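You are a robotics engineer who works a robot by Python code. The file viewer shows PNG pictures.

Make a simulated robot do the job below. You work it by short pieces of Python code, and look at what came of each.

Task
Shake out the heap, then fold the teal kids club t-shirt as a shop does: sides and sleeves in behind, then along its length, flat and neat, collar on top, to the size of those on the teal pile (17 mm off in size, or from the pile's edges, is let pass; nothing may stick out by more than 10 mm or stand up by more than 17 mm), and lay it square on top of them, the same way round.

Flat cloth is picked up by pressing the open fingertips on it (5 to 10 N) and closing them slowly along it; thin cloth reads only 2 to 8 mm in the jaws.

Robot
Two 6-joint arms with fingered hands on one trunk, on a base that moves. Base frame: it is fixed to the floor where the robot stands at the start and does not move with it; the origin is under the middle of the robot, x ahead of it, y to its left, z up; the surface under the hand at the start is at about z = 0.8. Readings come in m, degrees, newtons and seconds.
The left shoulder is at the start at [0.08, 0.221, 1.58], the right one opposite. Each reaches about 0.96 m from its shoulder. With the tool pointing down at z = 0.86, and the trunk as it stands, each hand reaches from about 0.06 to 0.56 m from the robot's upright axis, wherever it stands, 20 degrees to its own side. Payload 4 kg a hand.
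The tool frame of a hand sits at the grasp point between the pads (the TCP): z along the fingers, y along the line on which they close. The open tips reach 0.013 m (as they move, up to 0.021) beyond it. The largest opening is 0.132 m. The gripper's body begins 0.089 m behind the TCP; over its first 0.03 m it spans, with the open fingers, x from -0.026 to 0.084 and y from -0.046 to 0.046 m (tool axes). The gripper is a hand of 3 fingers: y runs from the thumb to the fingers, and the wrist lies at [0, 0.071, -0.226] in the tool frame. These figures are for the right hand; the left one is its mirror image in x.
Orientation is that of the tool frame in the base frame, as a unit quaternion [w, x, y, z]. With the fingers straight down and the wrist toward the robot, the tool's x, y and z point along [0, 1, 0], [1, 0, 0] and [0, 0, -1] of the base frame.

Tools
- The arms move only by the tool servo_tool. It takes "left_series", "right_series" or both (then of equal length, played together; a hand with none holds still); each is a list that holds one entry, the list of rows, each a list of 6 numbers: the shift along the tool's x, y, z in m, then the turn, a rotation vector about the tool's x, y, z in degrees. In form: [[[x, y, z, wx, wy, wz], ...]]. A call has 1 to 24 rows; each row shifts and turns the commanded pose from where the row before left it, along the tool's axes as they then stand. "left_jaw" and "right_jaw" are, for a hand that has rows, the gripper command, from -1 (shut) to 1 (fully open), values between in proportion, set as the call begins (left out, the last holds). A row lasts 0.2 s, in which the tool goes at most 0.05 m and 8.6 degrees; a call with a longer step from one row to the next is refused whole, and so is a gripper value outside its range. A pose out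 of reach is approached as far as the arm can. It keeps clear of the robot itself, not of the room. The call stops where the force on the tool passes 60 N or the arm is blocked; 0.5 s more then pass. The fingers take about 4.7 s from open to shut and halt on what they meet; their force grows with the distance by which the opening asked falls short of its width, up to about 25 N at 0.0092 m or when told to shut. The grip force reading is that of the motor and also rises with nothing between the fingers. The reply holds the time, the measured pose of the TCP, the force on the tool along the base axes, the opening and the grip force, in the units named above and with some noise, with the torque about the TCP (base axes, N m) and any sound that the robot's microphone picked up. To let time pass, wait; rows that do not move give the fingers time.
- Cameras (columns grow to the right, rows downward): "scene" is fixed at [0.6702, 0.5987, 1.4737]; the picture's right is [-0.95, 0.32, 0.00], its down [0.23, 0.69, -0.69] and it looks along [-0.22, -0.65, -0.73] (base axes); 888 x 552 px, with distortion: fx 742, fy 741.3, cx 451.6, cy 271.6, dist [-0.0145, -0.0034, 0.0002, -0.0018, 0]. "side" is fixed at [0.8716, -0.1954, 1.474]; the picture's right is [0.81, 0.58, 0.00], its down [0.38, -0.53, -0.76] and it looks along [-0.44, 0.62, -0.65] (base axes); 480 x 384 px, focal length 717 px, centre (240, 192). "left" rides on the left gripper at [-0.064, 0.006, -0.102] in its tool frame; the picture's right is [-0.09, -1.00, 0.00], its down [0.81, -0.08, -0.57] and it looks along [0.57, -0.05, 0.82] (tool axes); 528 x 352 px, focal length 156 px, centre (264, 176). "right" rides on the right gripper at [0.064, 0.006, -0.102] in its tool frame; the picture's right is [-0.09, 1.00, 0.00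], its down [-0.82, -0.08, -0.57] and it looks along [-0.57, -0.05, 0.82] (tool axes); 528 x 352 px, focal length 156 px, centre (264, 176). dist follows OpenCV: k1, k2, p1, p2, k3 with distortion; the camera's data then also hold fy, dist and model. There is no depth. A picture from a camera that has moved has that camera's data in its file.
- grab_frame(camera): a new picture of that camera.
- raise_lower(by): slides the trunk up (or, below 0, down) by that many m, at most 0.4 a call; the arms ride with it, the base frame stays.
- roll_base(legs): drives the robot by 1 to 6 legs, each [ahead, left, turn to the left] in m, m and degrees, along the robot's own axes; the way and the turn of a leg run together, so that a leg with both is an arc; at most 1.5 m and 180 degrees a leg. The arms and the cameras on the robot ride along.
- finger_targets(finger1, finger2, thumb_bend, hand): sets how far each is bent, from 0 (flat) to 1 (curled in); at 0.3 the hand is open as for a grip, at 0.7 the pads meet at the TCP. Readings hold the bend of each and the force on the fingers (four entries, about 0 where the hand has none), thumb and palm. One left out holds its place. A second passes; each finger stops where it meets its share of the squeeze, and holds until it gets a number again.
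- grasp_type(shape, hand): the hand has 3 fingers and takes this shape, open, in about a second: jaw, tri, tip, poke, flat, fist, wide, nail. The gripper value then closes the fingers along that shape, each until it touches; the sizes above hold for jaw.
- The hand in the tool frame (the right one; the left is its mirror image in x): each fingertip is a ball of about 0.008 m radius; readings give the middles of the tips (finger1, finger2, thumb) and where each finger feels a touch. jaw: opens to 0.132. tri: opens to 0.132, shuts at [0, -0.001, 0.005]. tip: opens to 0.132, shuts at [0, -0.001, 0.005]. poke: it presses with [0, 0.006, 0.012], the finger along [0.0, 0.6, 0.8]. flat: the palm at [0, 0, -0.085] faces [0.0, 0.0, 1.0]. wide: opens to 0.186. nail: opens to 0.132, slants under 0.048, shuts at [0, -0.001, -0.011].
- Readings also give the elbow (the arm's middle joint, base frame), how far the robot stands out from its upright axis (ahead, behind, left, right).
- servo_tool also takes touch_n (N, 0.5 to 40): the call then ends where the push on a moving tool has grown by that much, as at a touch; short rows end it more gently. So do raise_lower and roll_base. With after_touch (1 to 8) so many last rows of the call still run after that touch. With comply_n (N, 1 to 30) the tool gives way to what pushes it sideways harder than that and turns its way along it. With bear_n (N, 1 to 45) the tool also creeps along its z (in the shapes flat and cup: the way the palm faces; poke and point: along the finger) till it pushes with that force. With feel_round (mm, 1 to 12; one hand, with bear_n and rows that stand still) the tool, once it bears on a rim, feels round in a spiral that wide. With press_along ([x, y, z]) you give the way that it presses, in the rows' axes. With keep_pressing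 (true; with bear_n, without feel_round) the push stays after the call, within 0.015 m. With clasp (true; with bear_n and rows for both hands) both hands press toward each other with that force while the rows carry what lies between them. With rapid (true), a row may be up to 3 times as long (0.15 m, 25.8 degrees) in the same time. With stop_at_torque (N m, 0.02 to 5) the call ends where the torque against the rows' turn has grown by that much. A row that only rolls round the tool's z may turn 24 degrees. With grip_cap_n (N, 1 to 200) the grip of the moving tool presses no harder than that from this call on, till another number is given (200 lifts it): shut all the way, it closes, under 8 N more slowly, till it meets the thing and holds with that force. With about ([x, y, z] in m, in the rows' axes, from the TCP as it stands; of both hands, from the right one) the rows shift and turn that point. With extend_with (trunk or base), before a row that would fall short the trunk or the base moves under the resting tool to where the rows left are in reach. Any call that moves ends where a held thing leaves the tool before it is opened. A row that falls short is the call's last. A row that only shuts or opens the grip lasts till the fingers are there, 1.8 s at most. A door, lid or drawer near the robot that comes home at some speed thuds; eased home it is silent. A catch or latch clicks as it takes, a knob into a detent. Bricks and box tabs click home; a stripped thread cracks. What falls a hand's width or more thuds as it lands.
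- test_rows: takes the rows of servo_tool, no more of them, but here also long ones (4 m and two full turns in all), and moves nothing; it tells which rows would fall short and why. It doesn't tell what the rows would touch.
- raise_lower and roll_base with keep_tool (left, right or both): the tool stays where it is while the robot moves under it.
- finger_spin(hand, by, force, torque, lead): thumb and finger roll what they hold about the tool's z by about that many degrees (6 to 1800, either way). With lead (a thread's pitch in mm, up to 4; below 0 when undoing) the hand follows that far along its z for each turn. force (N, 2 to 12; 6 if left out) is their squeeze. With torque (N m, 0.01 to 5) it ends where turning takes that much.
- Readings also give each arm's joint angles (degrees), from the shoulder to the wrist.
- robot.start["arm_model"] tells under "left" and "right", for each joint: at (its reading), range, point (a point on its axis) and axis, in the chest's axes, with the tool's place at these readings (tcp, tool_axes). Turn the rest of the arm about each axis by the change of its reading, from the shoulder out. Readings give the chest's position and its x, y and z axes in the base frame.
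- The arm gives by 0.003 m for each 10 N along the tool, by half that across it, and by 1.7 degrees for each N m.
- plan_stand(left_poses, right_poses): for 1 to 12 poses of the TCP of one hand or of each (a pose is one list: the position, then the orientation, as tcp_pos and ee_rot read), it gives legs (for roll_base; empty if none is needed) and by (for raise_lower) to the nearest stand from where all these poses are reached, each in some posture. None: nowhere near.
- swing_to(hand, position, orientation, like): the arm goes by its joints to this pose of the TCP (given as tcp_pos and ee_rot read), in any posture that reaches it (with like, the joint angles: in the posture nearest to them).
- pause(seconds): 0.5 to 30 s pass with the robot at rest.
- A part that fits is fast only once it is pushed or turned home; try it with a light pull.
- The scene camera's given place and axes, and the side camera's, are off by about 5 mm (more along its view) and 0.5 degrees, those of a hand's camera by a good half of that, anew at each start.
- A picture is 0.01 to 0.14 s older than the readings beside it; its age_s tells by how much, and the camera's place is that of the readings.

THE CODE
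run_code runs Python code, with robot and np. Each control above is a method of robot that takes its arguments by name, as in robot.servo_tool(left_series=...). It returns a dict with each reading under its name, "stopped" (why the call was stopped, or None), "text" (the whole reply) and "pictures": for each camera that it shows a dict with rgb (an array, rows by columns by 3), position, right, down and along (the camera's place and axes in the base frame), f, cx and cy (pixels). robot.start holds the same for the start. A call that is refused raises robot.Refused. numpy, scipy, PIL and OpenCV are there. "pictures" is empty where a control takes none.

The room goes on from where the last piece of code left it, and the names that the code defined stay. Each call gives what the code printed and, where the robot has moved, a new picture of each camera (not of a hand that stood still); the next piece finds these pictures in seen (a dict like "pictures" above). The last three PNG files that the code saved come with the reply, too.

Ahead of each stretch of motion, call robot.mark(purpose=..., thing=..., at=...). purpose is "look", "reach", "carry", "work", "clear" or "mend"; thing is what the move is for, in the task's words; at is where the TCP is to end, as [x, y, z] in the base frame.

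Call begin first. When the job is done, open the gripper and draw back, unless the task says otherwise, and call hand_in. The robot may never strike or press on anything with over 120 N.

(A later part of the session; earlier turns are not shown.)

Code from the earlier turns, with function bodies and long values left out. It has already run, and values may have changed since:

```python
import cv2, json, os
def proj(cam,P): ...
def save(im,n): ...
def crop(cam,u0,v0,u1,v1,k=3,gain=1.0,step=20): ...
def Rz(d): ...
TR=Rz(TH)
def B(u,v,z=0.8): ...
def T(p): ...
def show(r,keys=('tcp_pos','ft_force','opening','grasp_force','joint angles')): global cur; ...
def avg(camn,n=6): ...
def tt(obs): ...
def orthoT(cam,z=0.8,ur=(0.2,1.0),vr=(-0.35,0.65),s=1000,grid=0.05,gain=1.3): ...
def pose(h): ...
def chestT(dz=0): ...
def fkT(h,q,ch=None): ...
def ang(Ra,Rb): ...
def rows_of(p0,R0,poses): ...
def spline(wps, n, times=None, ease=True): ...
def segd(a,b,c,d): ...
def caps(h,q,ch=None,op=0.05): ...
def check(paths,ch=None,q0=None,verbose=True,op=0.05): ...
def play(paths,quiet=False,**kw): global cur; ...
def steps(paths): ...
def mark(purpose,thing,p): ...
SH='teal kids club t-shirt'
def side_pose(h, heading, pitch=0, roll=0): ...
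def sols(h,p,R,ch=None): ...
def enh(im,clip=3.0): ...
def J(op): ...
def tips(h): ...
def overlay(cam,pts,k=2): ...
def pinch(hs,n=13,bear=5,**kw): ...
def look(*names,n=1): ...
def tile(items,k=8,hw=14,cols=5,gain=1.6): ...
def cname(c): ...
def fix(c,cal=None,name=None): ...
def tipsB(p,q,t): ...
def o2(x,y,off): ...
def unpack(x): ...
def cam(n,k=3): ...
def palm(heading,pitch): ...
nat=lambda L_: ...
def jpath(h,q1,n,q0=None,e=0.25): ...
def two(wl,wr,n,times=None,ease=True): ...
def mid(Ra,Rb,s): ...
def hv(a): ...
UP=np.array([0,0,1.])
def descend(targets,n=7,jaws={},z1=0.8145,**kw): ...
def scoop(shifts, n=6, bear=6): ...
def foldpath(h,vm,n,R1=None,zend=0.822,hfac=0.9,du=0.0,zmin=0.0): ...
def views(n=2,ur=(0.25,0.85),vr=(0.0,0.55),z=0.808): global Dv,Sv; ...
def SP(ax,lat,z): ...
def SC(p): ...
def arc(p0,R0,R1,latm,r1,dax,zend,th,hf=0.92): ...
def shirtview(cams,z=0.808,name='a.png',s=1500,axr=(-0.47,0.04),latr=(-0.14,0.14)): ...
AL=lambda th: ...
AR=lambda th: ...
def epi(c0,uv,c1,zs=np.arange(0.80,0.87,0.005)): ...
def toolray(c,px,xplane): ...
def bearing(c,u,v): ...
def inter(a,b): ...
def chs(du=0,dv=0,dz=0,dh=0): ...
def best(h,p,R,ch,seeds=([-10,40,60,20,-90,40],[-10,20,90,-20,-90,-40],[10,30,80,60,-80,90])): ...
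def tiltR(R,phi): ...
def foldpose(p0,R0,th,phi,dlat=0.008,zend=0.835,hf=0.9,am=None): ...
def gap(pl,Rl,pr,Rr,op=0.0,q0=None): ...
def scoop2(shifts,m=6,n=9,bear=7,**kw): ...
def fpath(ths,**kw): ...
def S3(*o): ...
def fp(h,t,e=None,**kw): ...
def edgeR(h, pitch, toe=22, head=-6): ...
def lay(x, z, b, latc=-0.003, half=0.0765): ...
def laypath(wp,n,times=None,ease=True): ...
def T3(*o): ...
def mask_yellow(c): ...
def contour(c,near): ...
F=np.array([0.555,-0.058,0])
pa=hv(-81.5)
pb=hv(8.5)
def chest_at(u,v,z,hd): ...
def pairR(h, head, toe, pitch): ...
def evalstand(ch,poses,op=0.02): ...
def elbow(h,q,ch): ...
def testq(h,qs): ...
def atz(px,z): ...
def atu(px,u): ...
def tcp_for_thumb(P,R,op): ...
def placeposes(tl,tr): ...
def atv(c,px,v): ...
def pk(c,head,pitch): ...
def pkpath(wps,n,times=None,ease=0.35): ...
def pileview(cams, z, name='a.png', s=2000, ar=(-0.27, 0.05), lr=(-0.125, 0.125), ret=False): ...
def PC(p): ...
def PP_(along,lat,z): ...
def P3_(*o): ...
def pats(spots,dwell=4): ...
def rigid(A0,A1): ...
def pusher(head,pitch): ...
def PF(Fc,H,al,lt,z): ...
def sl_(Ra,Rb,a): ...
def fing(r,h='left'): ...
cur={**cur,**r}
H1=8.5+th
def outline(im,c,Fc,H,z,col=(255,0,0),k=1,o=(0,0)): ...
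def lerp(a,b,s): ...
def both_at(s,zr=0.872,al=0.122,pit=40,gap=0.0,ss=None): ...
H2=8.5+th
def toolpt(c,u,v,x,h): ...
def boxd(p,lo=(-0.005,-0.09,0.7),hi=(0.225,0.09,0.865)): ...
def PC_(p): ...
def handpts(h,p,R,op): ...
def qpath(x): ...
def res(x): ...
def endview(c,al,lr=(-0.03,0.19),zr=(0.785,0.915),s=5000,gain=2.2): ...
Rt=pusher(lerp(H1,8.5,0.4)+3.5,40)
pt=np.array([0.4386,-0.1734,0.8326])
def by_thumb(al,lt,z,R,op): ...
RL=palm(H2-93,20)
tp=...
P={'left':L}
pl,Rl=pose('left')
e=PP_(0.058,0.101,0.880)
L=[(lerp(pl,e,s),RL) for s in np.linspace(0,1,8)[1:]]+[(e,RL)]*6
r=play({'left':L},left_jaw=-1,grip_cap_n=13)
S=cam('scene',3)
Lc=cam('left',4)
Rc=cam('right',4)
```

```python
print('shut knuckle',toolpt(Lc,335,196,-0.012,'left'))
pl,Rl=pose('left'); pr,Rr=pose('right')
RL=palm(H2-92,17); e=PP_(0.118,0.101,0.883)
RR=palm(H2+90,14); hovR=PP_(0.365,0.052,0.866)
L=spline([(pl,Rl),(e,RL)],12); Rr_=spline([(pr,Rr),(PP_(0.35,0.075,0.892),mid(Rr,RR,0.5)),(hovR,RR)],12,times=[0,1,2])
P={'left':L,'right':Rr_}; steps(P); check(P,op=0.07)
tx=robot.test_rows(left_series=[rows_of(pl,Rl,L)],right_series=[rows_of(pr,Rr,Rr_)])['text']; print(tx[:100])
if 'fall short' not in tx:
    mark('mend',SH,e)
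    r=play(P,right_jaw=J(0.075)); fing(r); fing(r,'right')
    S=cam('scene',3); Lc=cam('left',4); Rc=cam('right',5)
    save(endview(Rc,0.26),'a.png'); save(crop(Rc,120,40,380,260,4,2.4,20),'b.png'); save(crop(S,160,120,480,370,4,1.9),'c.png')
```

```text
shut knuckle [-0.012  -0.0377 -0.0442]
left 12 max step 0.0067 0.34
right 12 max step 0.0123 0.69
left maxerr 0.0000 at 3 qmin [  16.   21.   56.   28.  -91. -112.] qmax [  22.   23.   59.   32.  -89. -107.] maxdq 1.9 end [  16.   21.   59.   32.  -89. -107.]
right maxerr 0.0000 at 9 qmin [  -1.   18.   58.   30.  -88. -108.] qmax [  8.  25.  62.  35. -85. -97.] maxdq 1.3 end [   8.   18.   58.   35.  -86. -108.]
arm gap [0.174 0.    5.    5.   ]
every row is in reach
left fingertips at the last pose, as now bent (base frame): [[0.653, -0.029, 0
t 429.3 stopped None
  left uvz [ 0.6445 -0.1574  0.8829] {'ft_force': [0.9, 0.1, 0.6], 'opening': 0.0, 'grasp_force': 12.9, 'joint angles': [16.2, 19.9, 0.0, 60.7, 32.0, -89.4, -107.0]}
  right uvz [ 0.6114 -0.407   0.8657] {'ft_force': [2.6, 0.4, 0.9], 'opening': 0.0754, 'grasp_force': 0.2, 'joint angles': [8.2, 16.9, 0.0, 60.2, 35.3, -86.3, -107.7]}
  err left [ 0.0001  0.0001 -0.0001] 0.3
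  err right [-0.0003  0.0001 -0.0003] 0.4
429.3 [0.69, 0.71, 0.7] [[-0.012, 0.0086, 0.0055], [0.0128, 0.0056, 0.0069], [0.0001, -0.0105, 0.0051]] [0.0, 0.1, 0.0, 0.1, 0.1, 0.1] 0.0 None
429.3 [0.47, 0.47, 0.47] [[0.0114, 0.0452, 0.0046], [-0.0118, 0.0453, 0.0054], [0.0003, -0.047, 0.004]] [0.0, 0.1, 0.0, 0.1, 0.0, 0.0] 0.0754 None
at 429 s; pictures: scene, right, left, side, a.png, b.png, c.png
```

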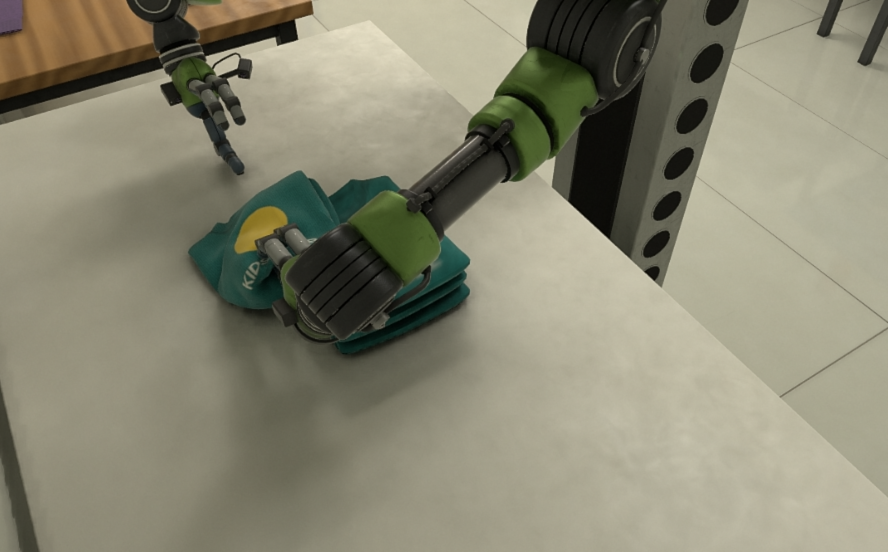

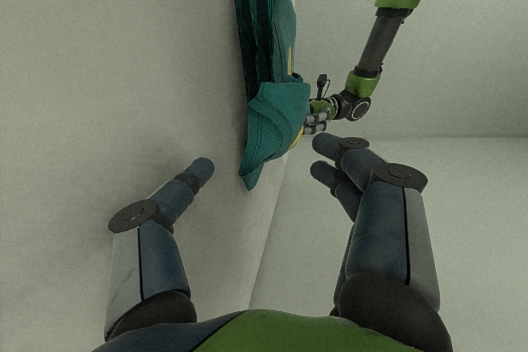

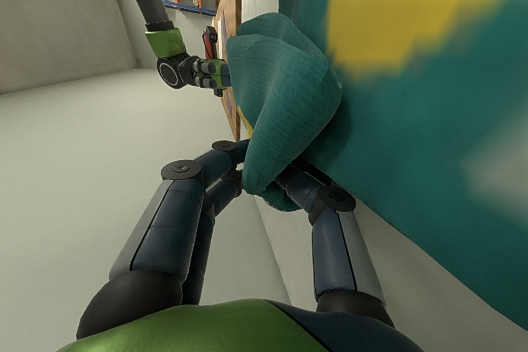

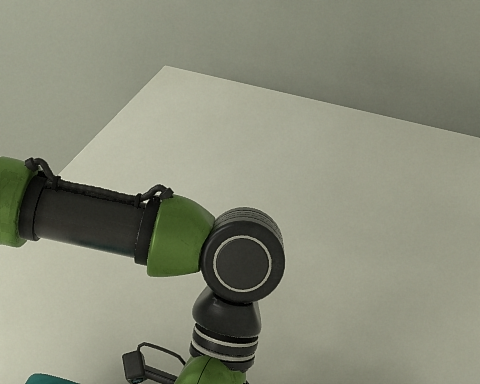

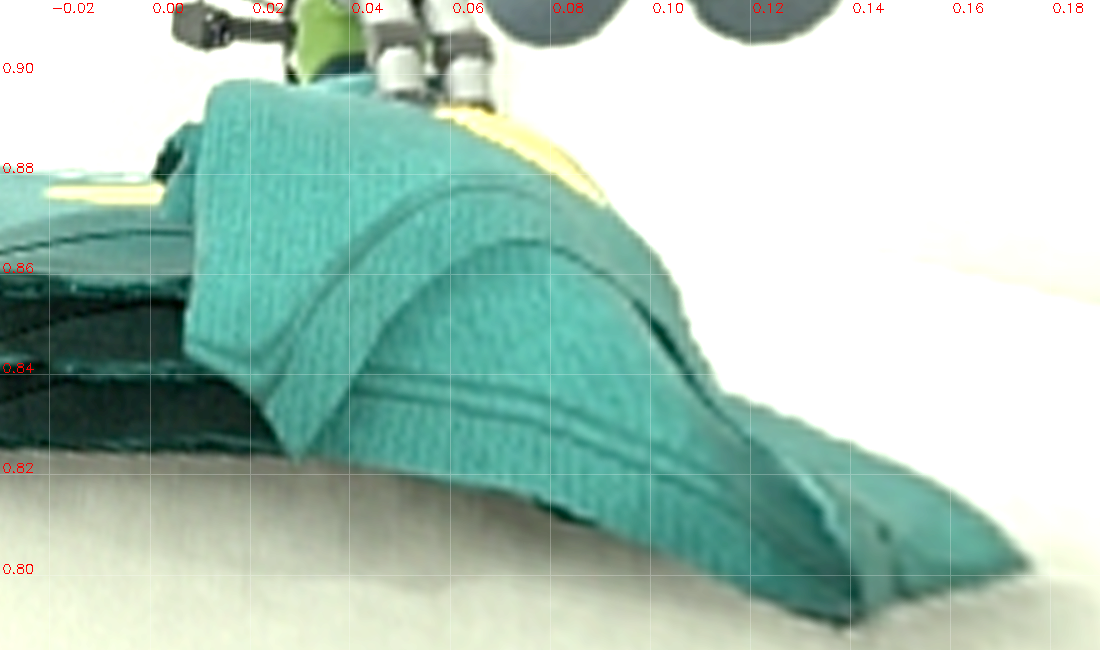

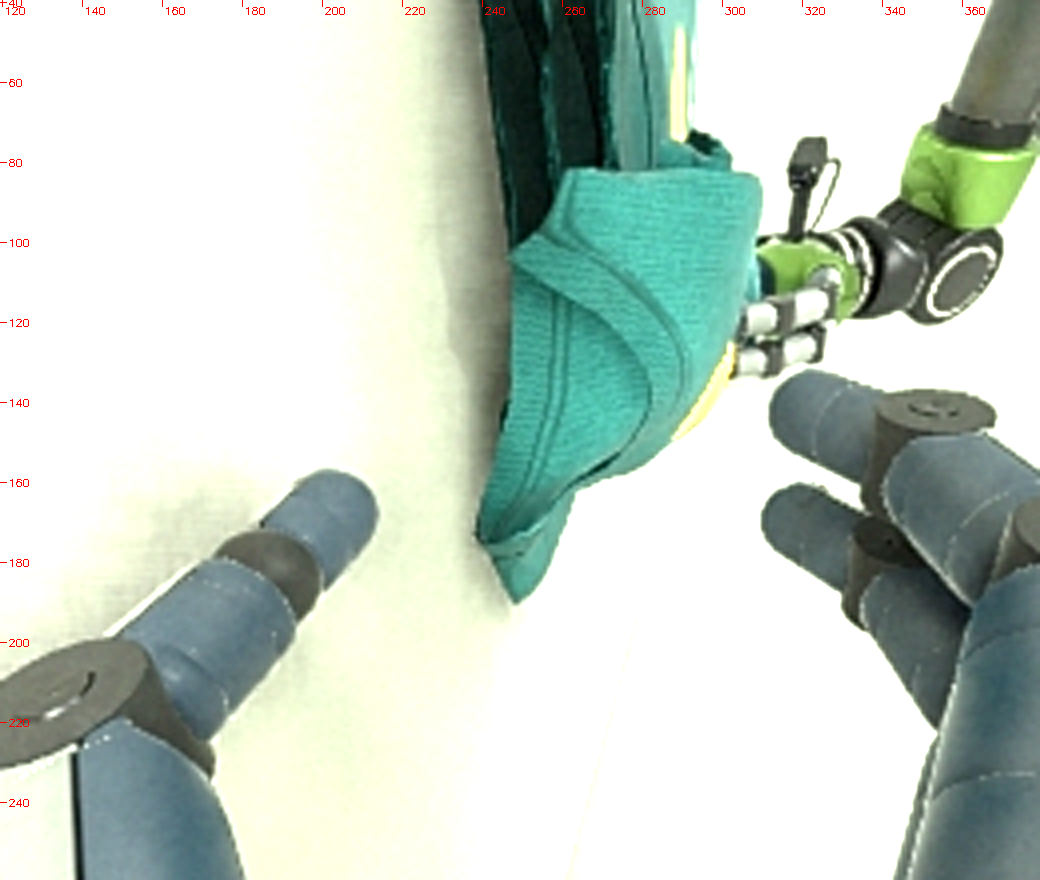

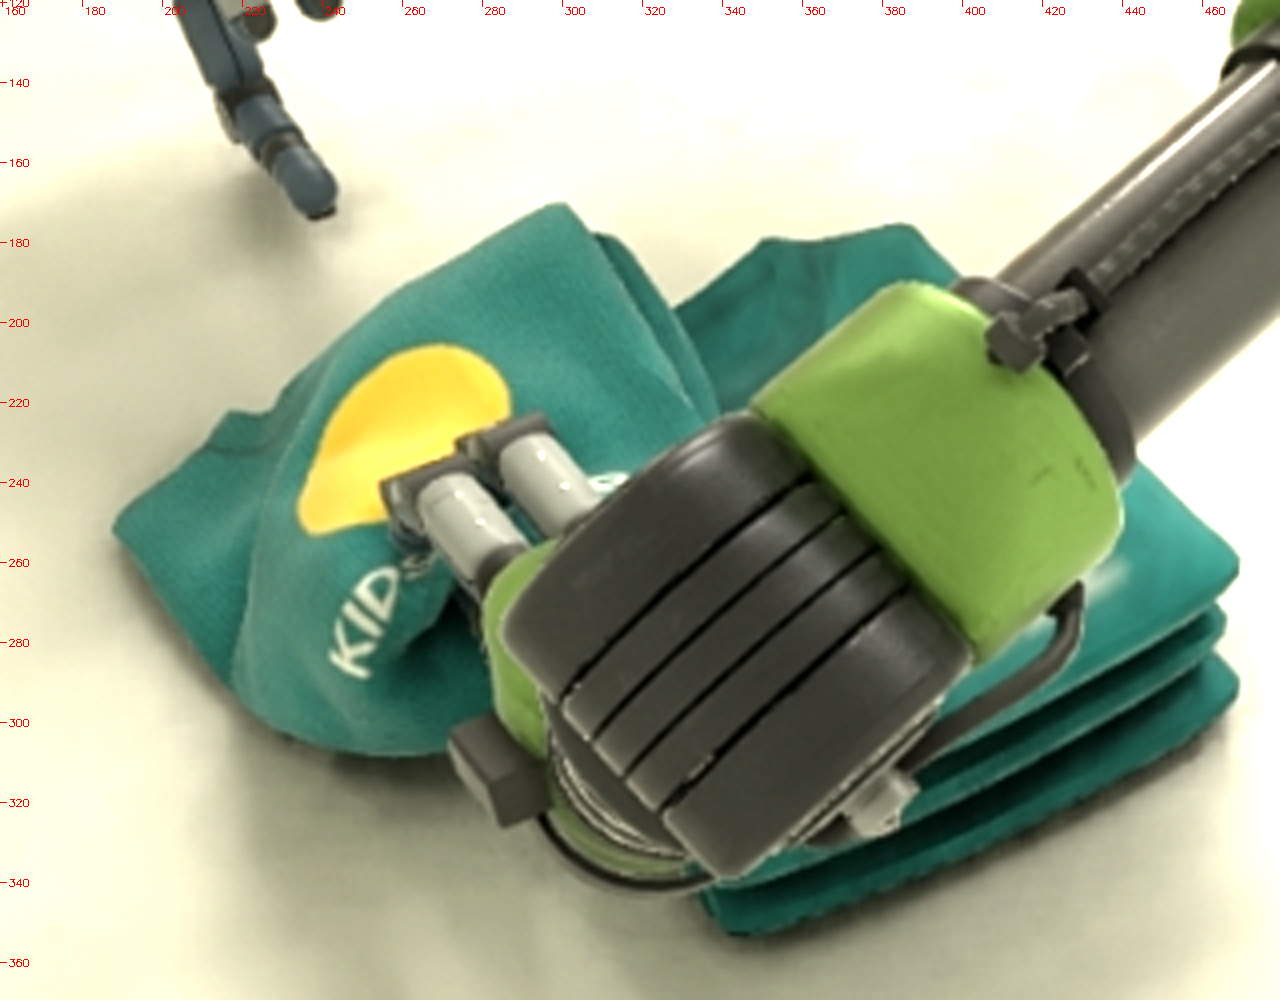

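```python
print('far neck',P3_((S,217,222),(Rc,239,174)),'far shoulder',P3_((S,188,251),(Rc,248,190)))
print('hem corner?',P3_((S,310,178),(Rc,284,75)),'upper ridge',P3_((S,299,170),(Rc,298,82)))
pr,Rr=pose('right')
RR=palm(H2+38,16); hovR=PP_(0.278,-0.045,0.868)
Rr_=spline([(pr,Rr),(PP_(0.335,-0.015,0.87),mid(Rr,RR,0.55)),(hovR,RR)],9)
P={'right':Rr_}; steps(P); check(P,op=0.07)
print(min(boxd(a)-r for p,R in Rr_ for a,r in handpts('right',p,R,0.075)))
tx=robot.test_rows(right_series=[rows_of(pr,Rr,Rr_)])['text']; print(tx[:100])
if 'fall short' not in tx:
    mark('mend',SH,hovR)
    r=play(P); fing(r,'right')
    Rc0=Rc; S=cam('scene',3); Lc=cam('left',4); Rc=cam('right',5)
    save(crop(Rc,150,40,400,260,5,2.4,10),'b.png'); save(crop(S,160,100,480,350,4,1.9),'c.png')
```

```text
far neck (array([0.2927, 0.1168, 0.8082]), [1.0, 0.8]) far shoulder (array([0.267 , 0.1686, 0.8047]), [0.2, 0.1])
hem corner? (array([0.2354, 0.0026, 0.8676]), [0.9, 1.0]) upper ridge (array([0.2384, 0.0124, 0.8843]), [0.4, 0.5])
right 9 max step 0.0184 7.72
right maxerr 0.0000 at 0 qmin [ -21.  -23.   66.   15.  -86. -104.] qmax [  8.  13. 103.  36. -50. -28.] maxdq 12.4 end [-21. -23. 103.  15. -50. -28.]
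arm gap [0.149 8.    5.    5.   ]
0.04801310648254803
every row is in reach
right fingertips at the last pose, as now bent (base frame): [[0.567, -0.191, 
t 431.5 stopped None
  left uvz [ 0.6444 -0.1572  0.8828] {'ft_force': [0.4, 0.2, 0.6], 'opening': 0.0, 'grasp_force': 12.8, 'joint angles': [16.2, 20.1, 0.0, 60.3, 32.0, -89.3, -107.1]}
  right uvz [ 0.5096 -0.3271  0.8693] {'ft_force': [3.4, 0.2, -0.3], 'opening': 0.0754, 'grasp_force': 0.1, 'joint angles': [-21.4, -23.1, 0.0, 104.1, 15.3, -49.9, -27.6]}
  err right [ 0.0004 -0.0004  0.0013] 0.2
431.5 [0.47, 0.47, 0.47] [[0.0114, 0.0452, 0.0046], [-0.0118, 0.0453, 0.0054], [0.0003, -0.047, 0.004]] [0.1, 0.0, 0.1, 0.0, 0.1, 0.0] 0.0754 None
at 432 s; pictures: scene, right, side, b.png, c.png
```

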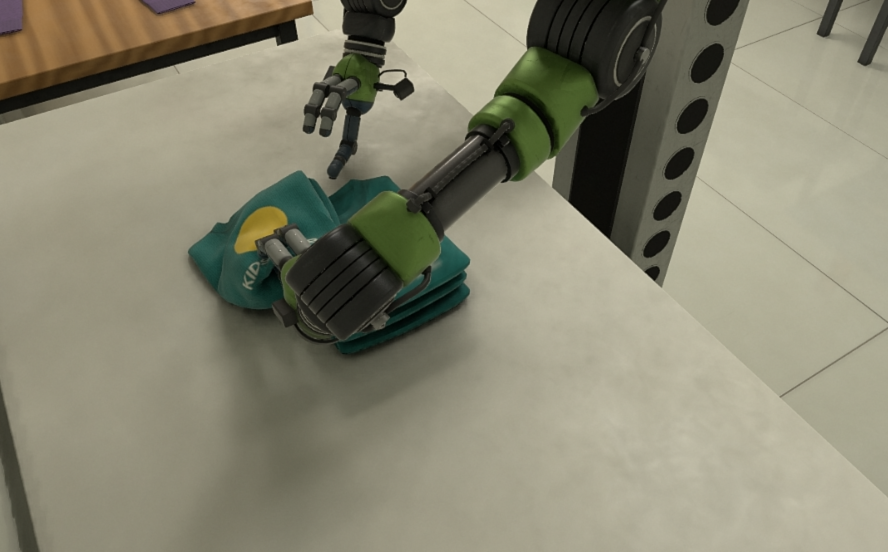

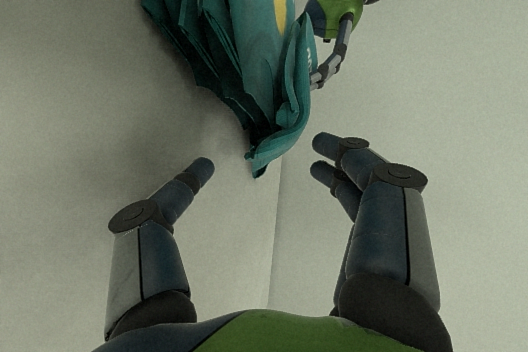

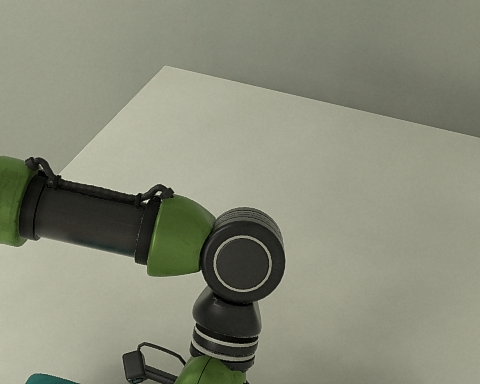

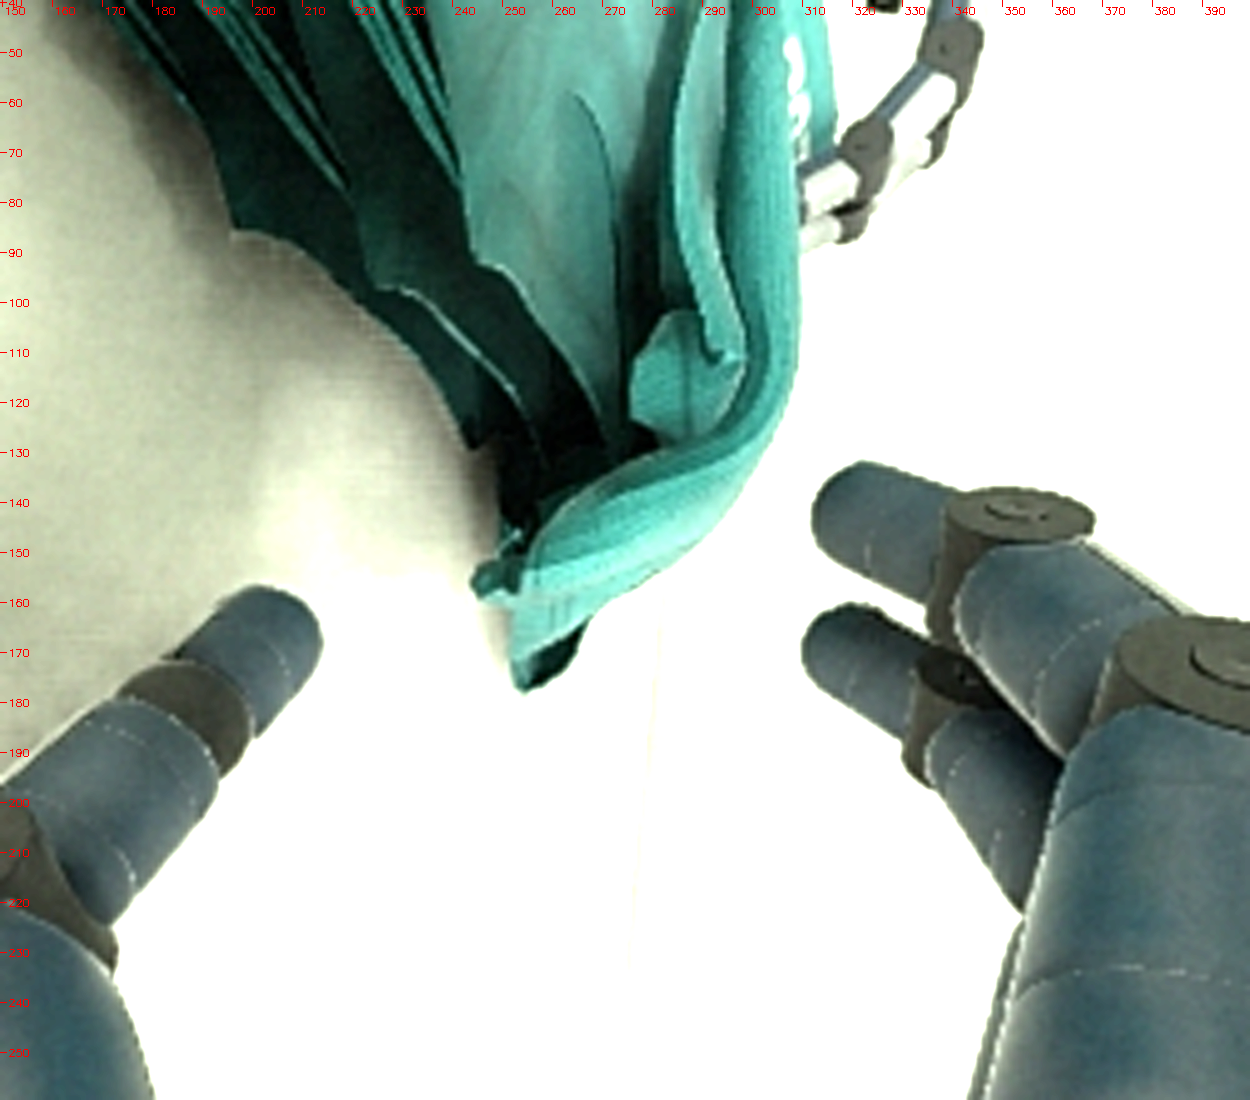

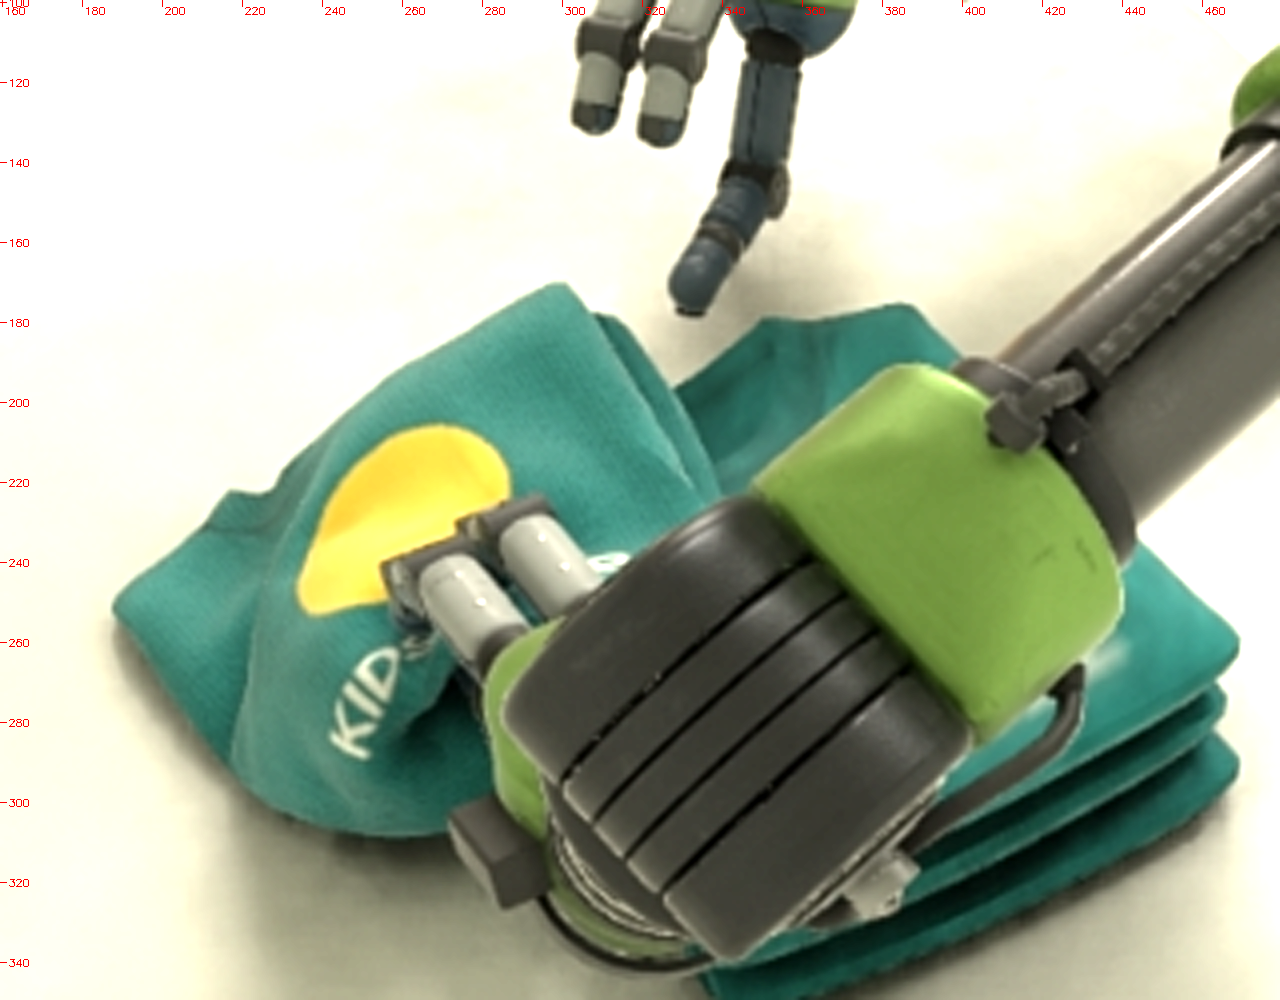

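```python
def sideview(c,lt,ar=(0.08,0.31),zr=(0.79,0.915),s=5000,gain=2.4):
    W=int((ar[1]-ar[0])*s); Hh=int((zr[1]-zr[0])*s)
    AL,ZZ=np.meshgrid(ar[0]+np.arange(W)/s,zr[1]-np.arange(Hh)/s)
    Pt=F+lt*pb+AL[...,None]*pa+ZZ[...,None]*UP
    uv=proj(c,Pt@TR.T).astype(np.float32)
    im=cv2.remap(c['rgb'],uv[...,0],uv[...,1],cv2.INTER_CUBIC); im=np.clip(255*(im/255.*gain)**0.7,0,255).astype(np.uint8); ov=im.copy()
    xs=np.arange(np.ceil(ar[0]/.02)*.02,ar[1],.02); zs=np.arange(np.ceil(zr[0]/.02)*.02,zr[1],.02)
    for l in xs: x=int((l-ar[0])*s); cv2.line(ov,(x,0),(x,Hh),(255,255,255),1)
    for z in zs: y=int((zr[1]-z)*s); cv2.line(ov,(0,y),(W,y),(255,255,255),1)
    im=cv2.addWeighted(im,.75,ov,.25,0)
    for l in xs: cv2.putText(im,'%.2f'%l,(int((l-ar[0])*s)+2,12),0,.45,(255,0,0),1)
    for z in zs: cv2.putText(im,'%.2f'%z,(2,int((zr[1]-z)*s)-2),0,.45,(255,0,0),1)
    return im
Rc=cam('right',10)
print(PC(T(Rc['position'])))
save(sideview(Rc,0.005),'a.png'); save(crop(Rc,230,60,320,185,9,3.0,10),'b.png')
print('near shoulder',P3_((Rc0,260,81),(Rc,252,160)),'neck tip',P3_((Rc0,247,104),(Rc,244,156)))
print('hem tab',P3_((Rc0,284,75),(Rc,276,123)),P3_((S,309,178),(Rc,297,112)), P3_((Rc0,295,72),(Rc,291,111)))
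print('pile neck tips',P3_((S,351,179),(Rc,244,92)))
```

```text
[ 0.289  -0.1555  0.9061]
near shoulder (array([0.2686, 0.0049, 0.8447]), [0.8, 0.8]) neck tip (array([0.2611, 0.0289, 0.8235]), [0.4, 0.4])
hem tab (array([0.2282, 0.0042, 0.8668]), [0.4, 0.5]) (array([0.2135, 0.0115, 0.8874]), [0.1, 0.2]) (array([0.2163, 0.0029, 0.8806]), [1.4, 1.7])
pile neck tips (array([ 0.2227, -0.0484,  0.8521]), [0.8, 1.5])
at 432 s; pictures: a.png, b.png
```

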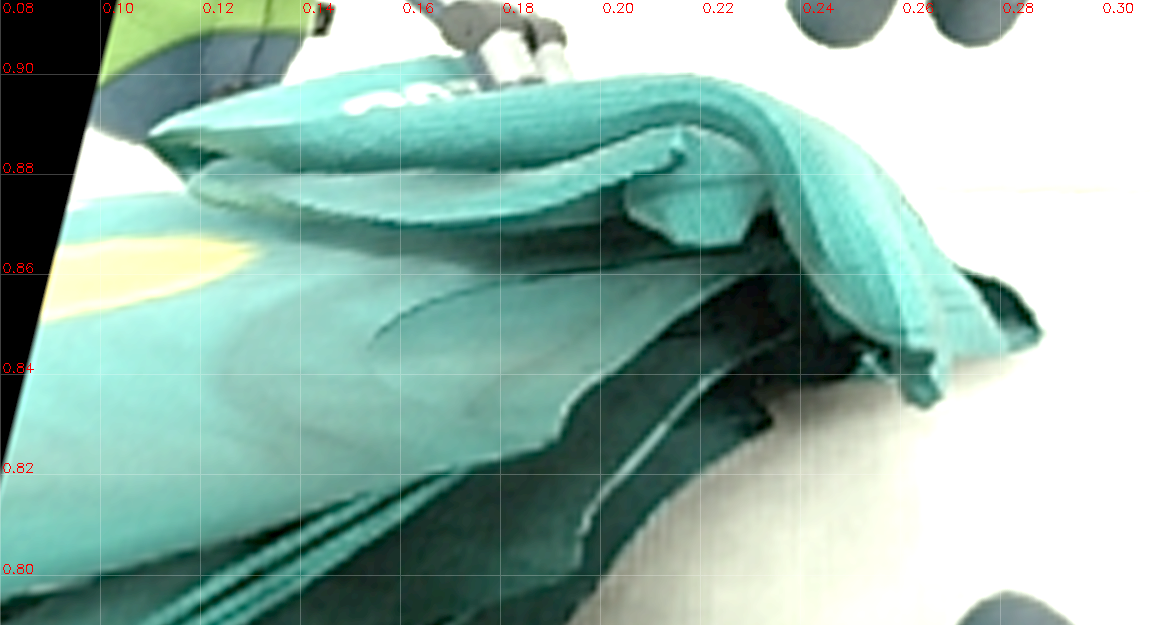

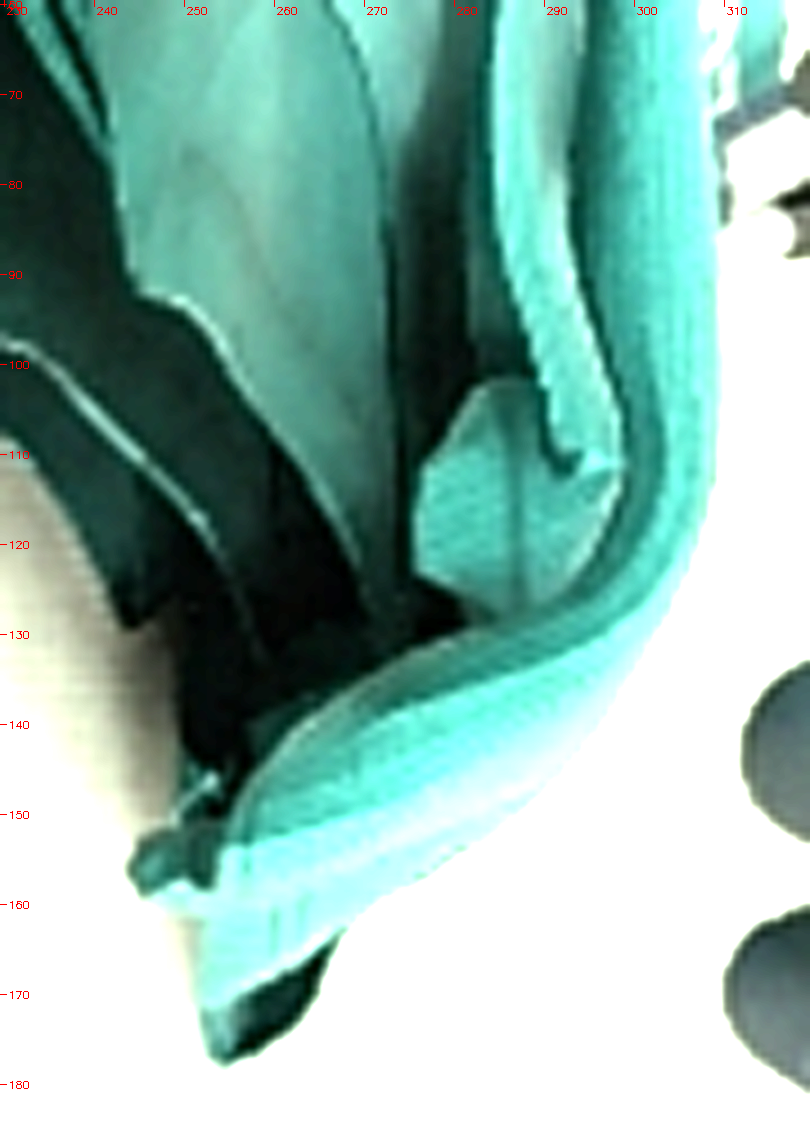

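```python
pr,Rr=pose('right')
RR=palm(H2+14,24); pre=by_thumb(0.196,-0.022,0.873,RR,0.046)
Rr_=spline([(pr,Rr),(PP_(0.268,-0.043,0.905),mid(Rr,RR,0.3)),(pre[0]+PP_(0.02,-0.008,0.016)-F,mid(Rr,RR,0.8)),pre],9,times=[0,3,6.5,9],ease=False)
P={'right':Rr_}; steps(P); check(P,op=0.05)
ops=np.maximum(0.075-0.028*0.2*np.arange(0,9),0.046)
print([round(min(boxd(a,hi=(0.225,0.09,0.862))-r for a,r in handpts('right',p,R,o)),3) for (p,R),o in zip(Rr_,ops)])
tx=robot.test_rows(right_series=[rows_of(pr,Rr,Rr_)])['text']; print(tx[:100])
if 'fall short' not in tx:
    mark('mend',SH,pre[0])
    r=play(P,right_jaw=J(0.046)); fing(r,'right')
    Rc1=Rc; S=cam('scene',3); Lc=cam('left',4); Rc=cam('right',6)
    pr,Rr=pose('right'); print([PC(pr+Rr@np.array(a)) for a in cur['right_fingertips']],PC(T(Rc['position'])))
    save(sideview(Rc,0.005),'a.png'); save(crop(Rc,150,0,400,260,4,2.4,10),'b.png'); save(crop(Lc,180,0,400,220,4,2.4,10),'c.png')
```

```text
right 9 max step 0.0206 3.6
right maxerr 0.0000 at 4 qmin [-49. -23. 103. -14. -72. -21.] qmax [-24.  -9. 112.  12. -53.  33.] maxdq 9.7 end [-49.  -9. 103. -14. -72.  33.]
arm gap [0.073 8.    5.    5.   ]
[np.float64(0.049), np.float64(0.045), np.float64(0.039), np.float64(0.03), np.float64(0.018), np.float64(0.019), np.float64(0.019), np.float64(0.013), np.float64(0.004)]
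every row is in reach
right fingertips at the last pose, as now bent (base frame): [[0.588, -0.1, 0.
t 434.5 stopped None
  left uvz [ 0.6442 -0.1569  0.8828] {'ft_force': [0.5, 0.0, 0.2], 'opening': 0.0, 'grasp_force': 12.8, 'joint angles': [16.2, 20.0, 0.0, 60.4, 32.0, -89.3, -107.1]}
  right uvz [ 0.535  -0.2403  0.9035] {'ft_force': [2.3, 1.2, 1.8], 'opening': 0.0454, 'grasp_force': 0.1, 'joint angles': [-49.7, -9.4, 0.0, 103.5, -13.6, -71.9, 33.0]}
  err right [-0.0007  0.0002 -0.0004] 0.2
434.5 [0.56, 0.56, 0.56] [[0.0125, 0.0315, 0.0049], [-0.0117, 0.0311, 0.0054], [0.0001, -0.0321, 0.0045]] [0.0, 0.1, 0.1, 0.0, 2.3, 0.0] 0.0454 None
[array([0.1773, 0.0003, 0.9303]), array([0.2007, 0.0064, 0.9296]), array([ 0.1955, -0.0224,  0.8724])] [ 0.1566 -0.1134  0.9534]
at 435 s; pictures: scene, right, side, a.png, b.png, c.png
```

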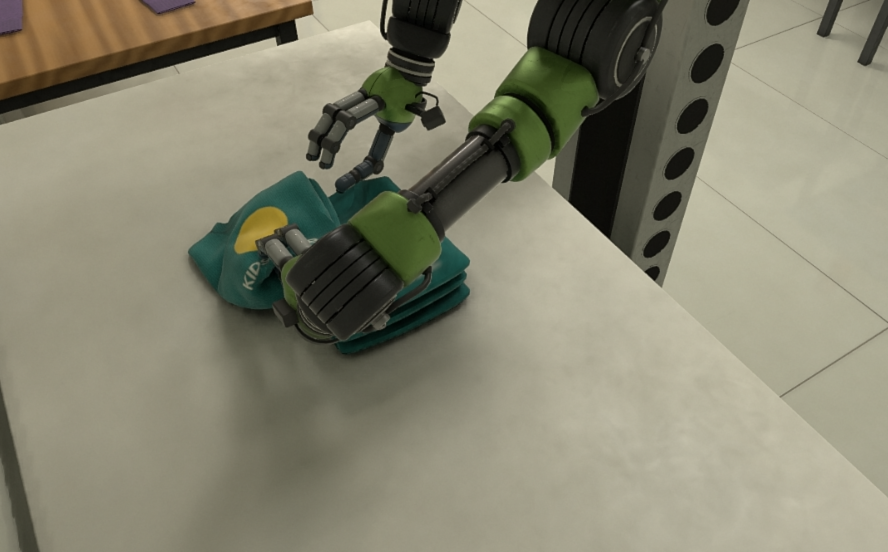

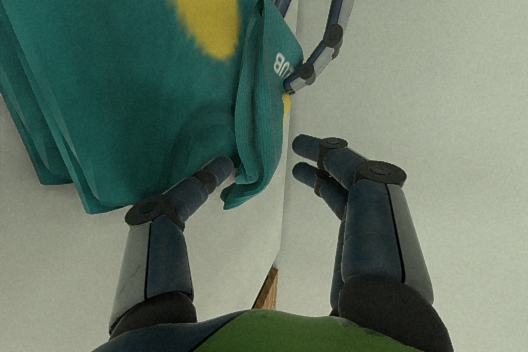

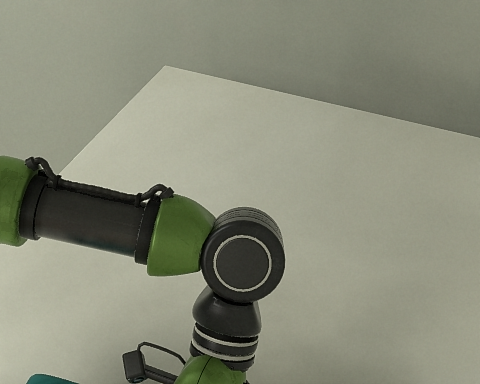

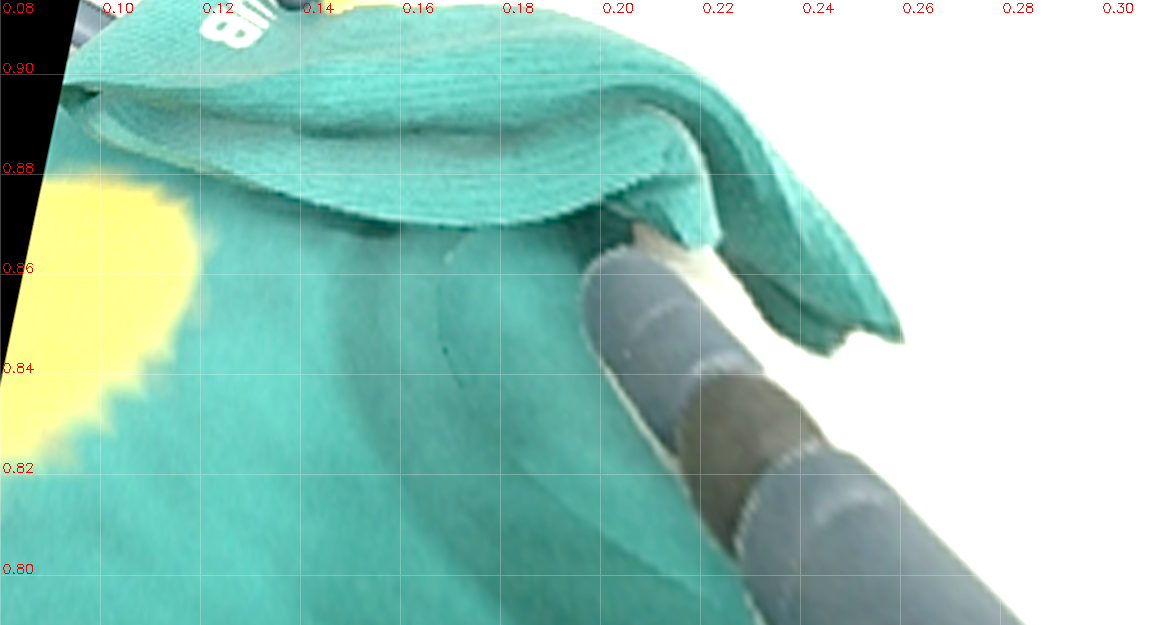

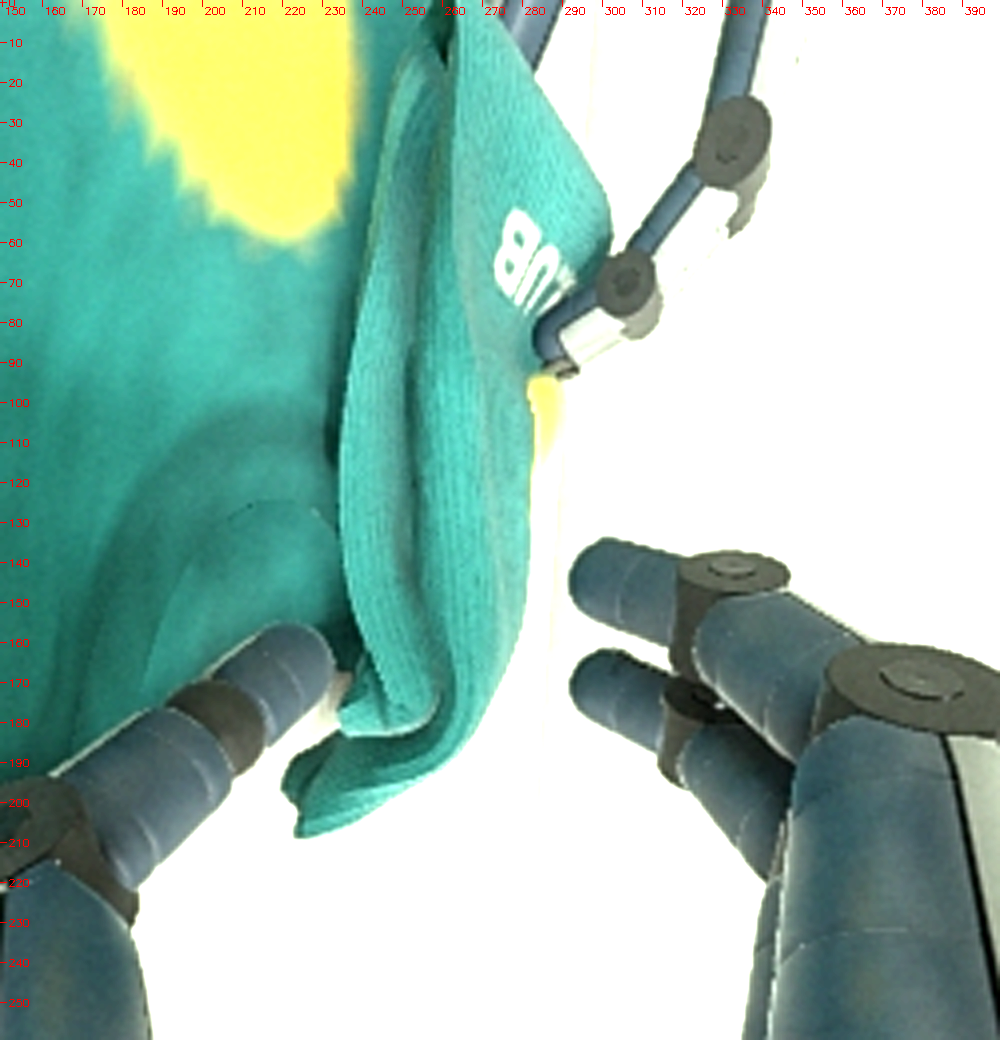

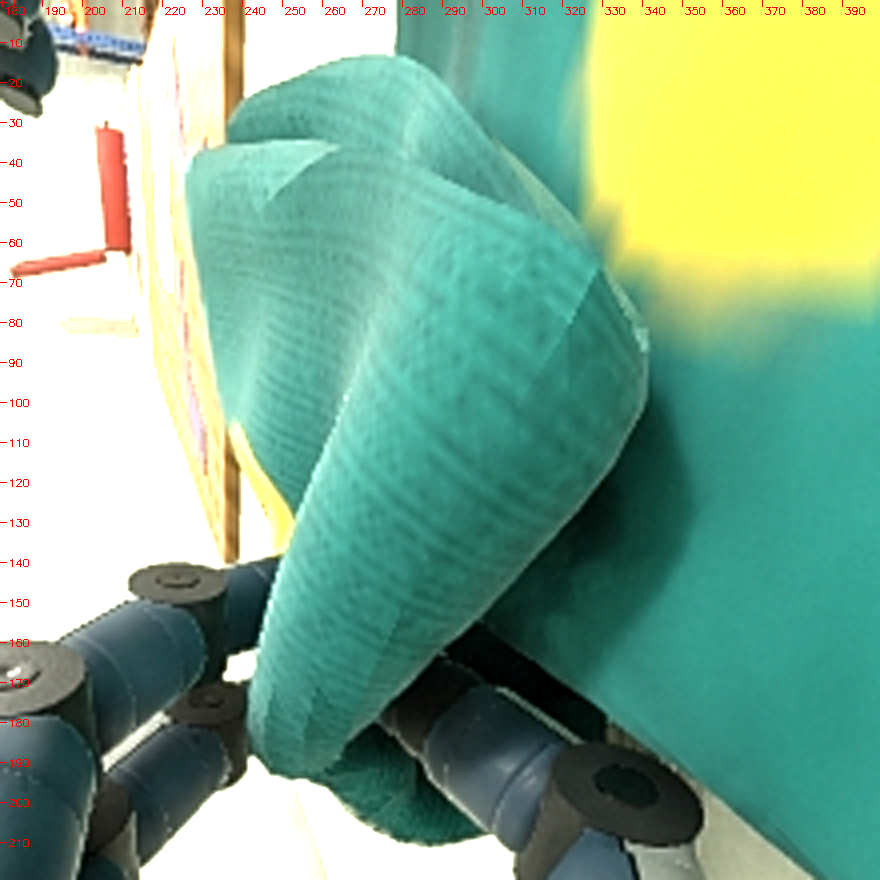

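```python
pl,Rl=pose('left'); pr,Rr=pose('right')
tp=[(0.197,-0.018,0.874),(0.198,-0.010,0.874),(0.199,-0.003,0.874),(0.199,0.003,0.874),(0.199,0.009,0.8742),(0.199,0.014,0.8745),(0.199,0.017,0.875)]
Rr_=[by_thumb(*a,RR,0.046) for a in tp]
e=PP_(0.118,0.101,0.895)
L=[(lerp(pl,e,s),RL) for s in (0.35,0.7,1,1,1,1,1)]
P={'left':L,'right':Rr_}; steps(P); check(P,op=0.05)
tx=robot.test_rows(left_series=[rows_of(pl,Rl,L)],right_series=[rows_of(pr,Rr,Rr_)])['text']; print(tx[:100])
if 'fall short' not in tx:
    mark('mend',SH,Rr_[-1][0])
    r=play(P); fing(r,'right'); print(r['right_touch'])
    Rc2=Rc; S=cam('scene',3); Lc=cam('left',4); Rc=cam('right',6)
    pr,Rr=pose('right'); print([PC(pr+Rr@np.array(a)) for a in cur['right_fingertips']],PC(T(Rc['position'])))
    save(crop(S,160,100,480,350,4,1.9),'a.png'); save(crop(Rc,150,0,400,260,4,2.4,10),'b.png'); save(crop(Lc,180,0,400,220,4,2.4,10),'c.png')
```

```text
left 7 max step 0.0043 0.33
right 7 max step 0.0081 0.25
left maxerr 0.0000 at 0 qmin [  16.   20.   60.   32.  -91. -107.] qmax [  16.   21.   62.   32.  -89. -106.] maxdq 1.1 end [  16.   20.   62.   32.  -91. -106.]
right maxerr 0.0000 at 6 qmin [-49.  -9.  99. -13. -72.  27.] qmax [-44.  -5. 103. -12. -71.  32.] maxdq 1.1 end [-44.  -5.  99. -12. -71.  27.]
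arm gap [0.047 6.    5.    5.   ]
every row is in reach
left fingertips at the last pose, as now bent (base frame): [[0.654, -0.029, 0
t 436.8 stopped None
  left uvz [ 0.6443 -0.1574  0.8948] {'ft_force': [1.0, -0.2, 0.0], 'opening': 0.0, 'grasp_force': 13.4, 'joint angles': [16.1, 19.3, 0.0, 63.5, 32.0, -91.3, -105.7]}
  right uvz [ 0.5753 -0.2406  0.9054] {'ft_force': [2.2, 0.7, -0.4], 'opening': 0.0454, 'grasp_force': 0.1, 'joint angles': [-44.7, -5.4, 0.0, 99.8, -11.8, -71.0, 27.9]}
  err left [-0.0001  0.     -0.0002] 0.3
  err right [ 0.0006  0.0003 -0.0005] 0.2
436.8 [0.56, 0.56, 0.56] [[0.0125, 0.0315, 0.0049], [-0.0117, 0.0311, 0.0054], [0.0001, -0.0321, 0.0045]] [0.0, 0.0, 0.1, 0.1, 0.1, 0.0] 0.0454 None
Traceback (most recent call last):
  File "code210", line 10, in <module>
    r=play(P); fing(r,'right'); print(r['right_touch'])
                                      ~^^^^^^^^^^^^^^^
KeyError: 'right_touch'
at 437 s; pictures: scene, right, left, side
```

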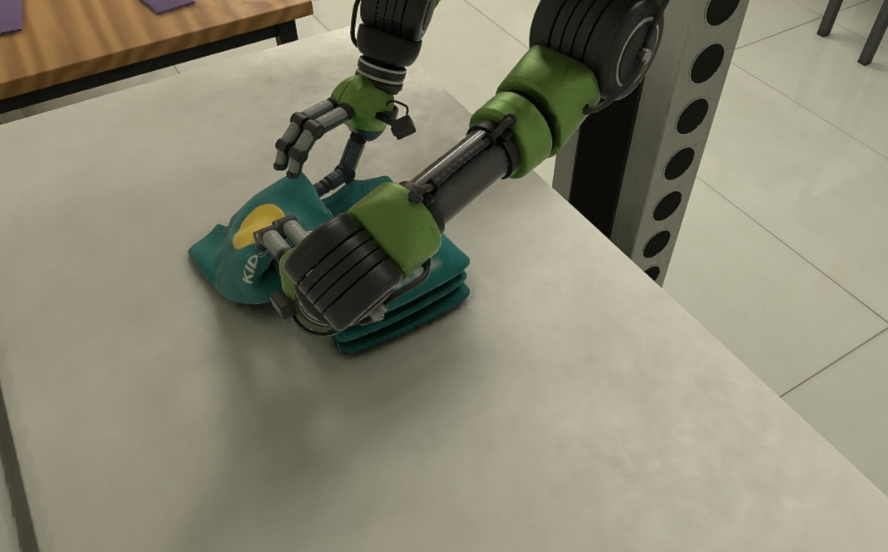

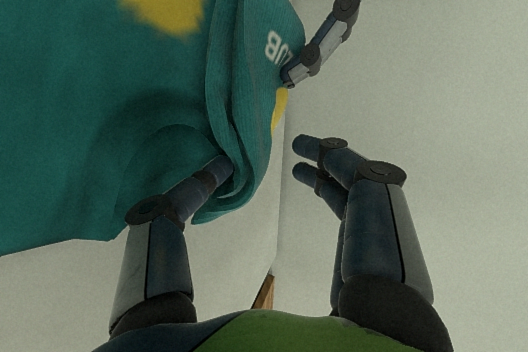

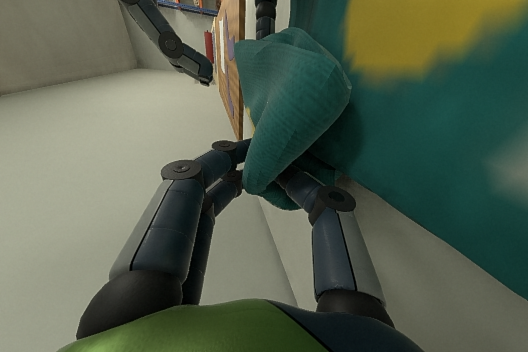

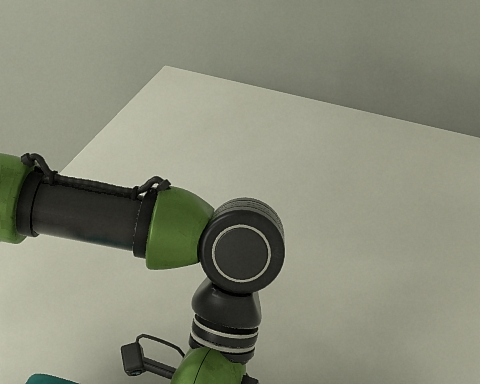

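```python
Rc2=Rc; S=cam('scene',3); Lc=cam('left',4); Rc=cam('right',8)
pr,Rr=pose('right'); print([PC(pr+Rr@np.array(a)) for a in cur['right_fingertips']],PC(T(Rc['position'])))
save(crop(S,170,120,400,320,5,1.9),'a.png'); save(crop(Rc,160,60,320,240,6,2.6,10),'b.png'); save(crop(Lc,180,0,400,220,4,2.4,10),'c.png')
```

```text
[array([0.1802, 0.0404, 0.9322]), array([0.2036, 0.0466, 0.9316]), array([0.1985, 0.0179, 0.8743])] [ 0.1597 -0.0733  0.9551]
at 437 s; pictures: a.png, b.png, c.png
```

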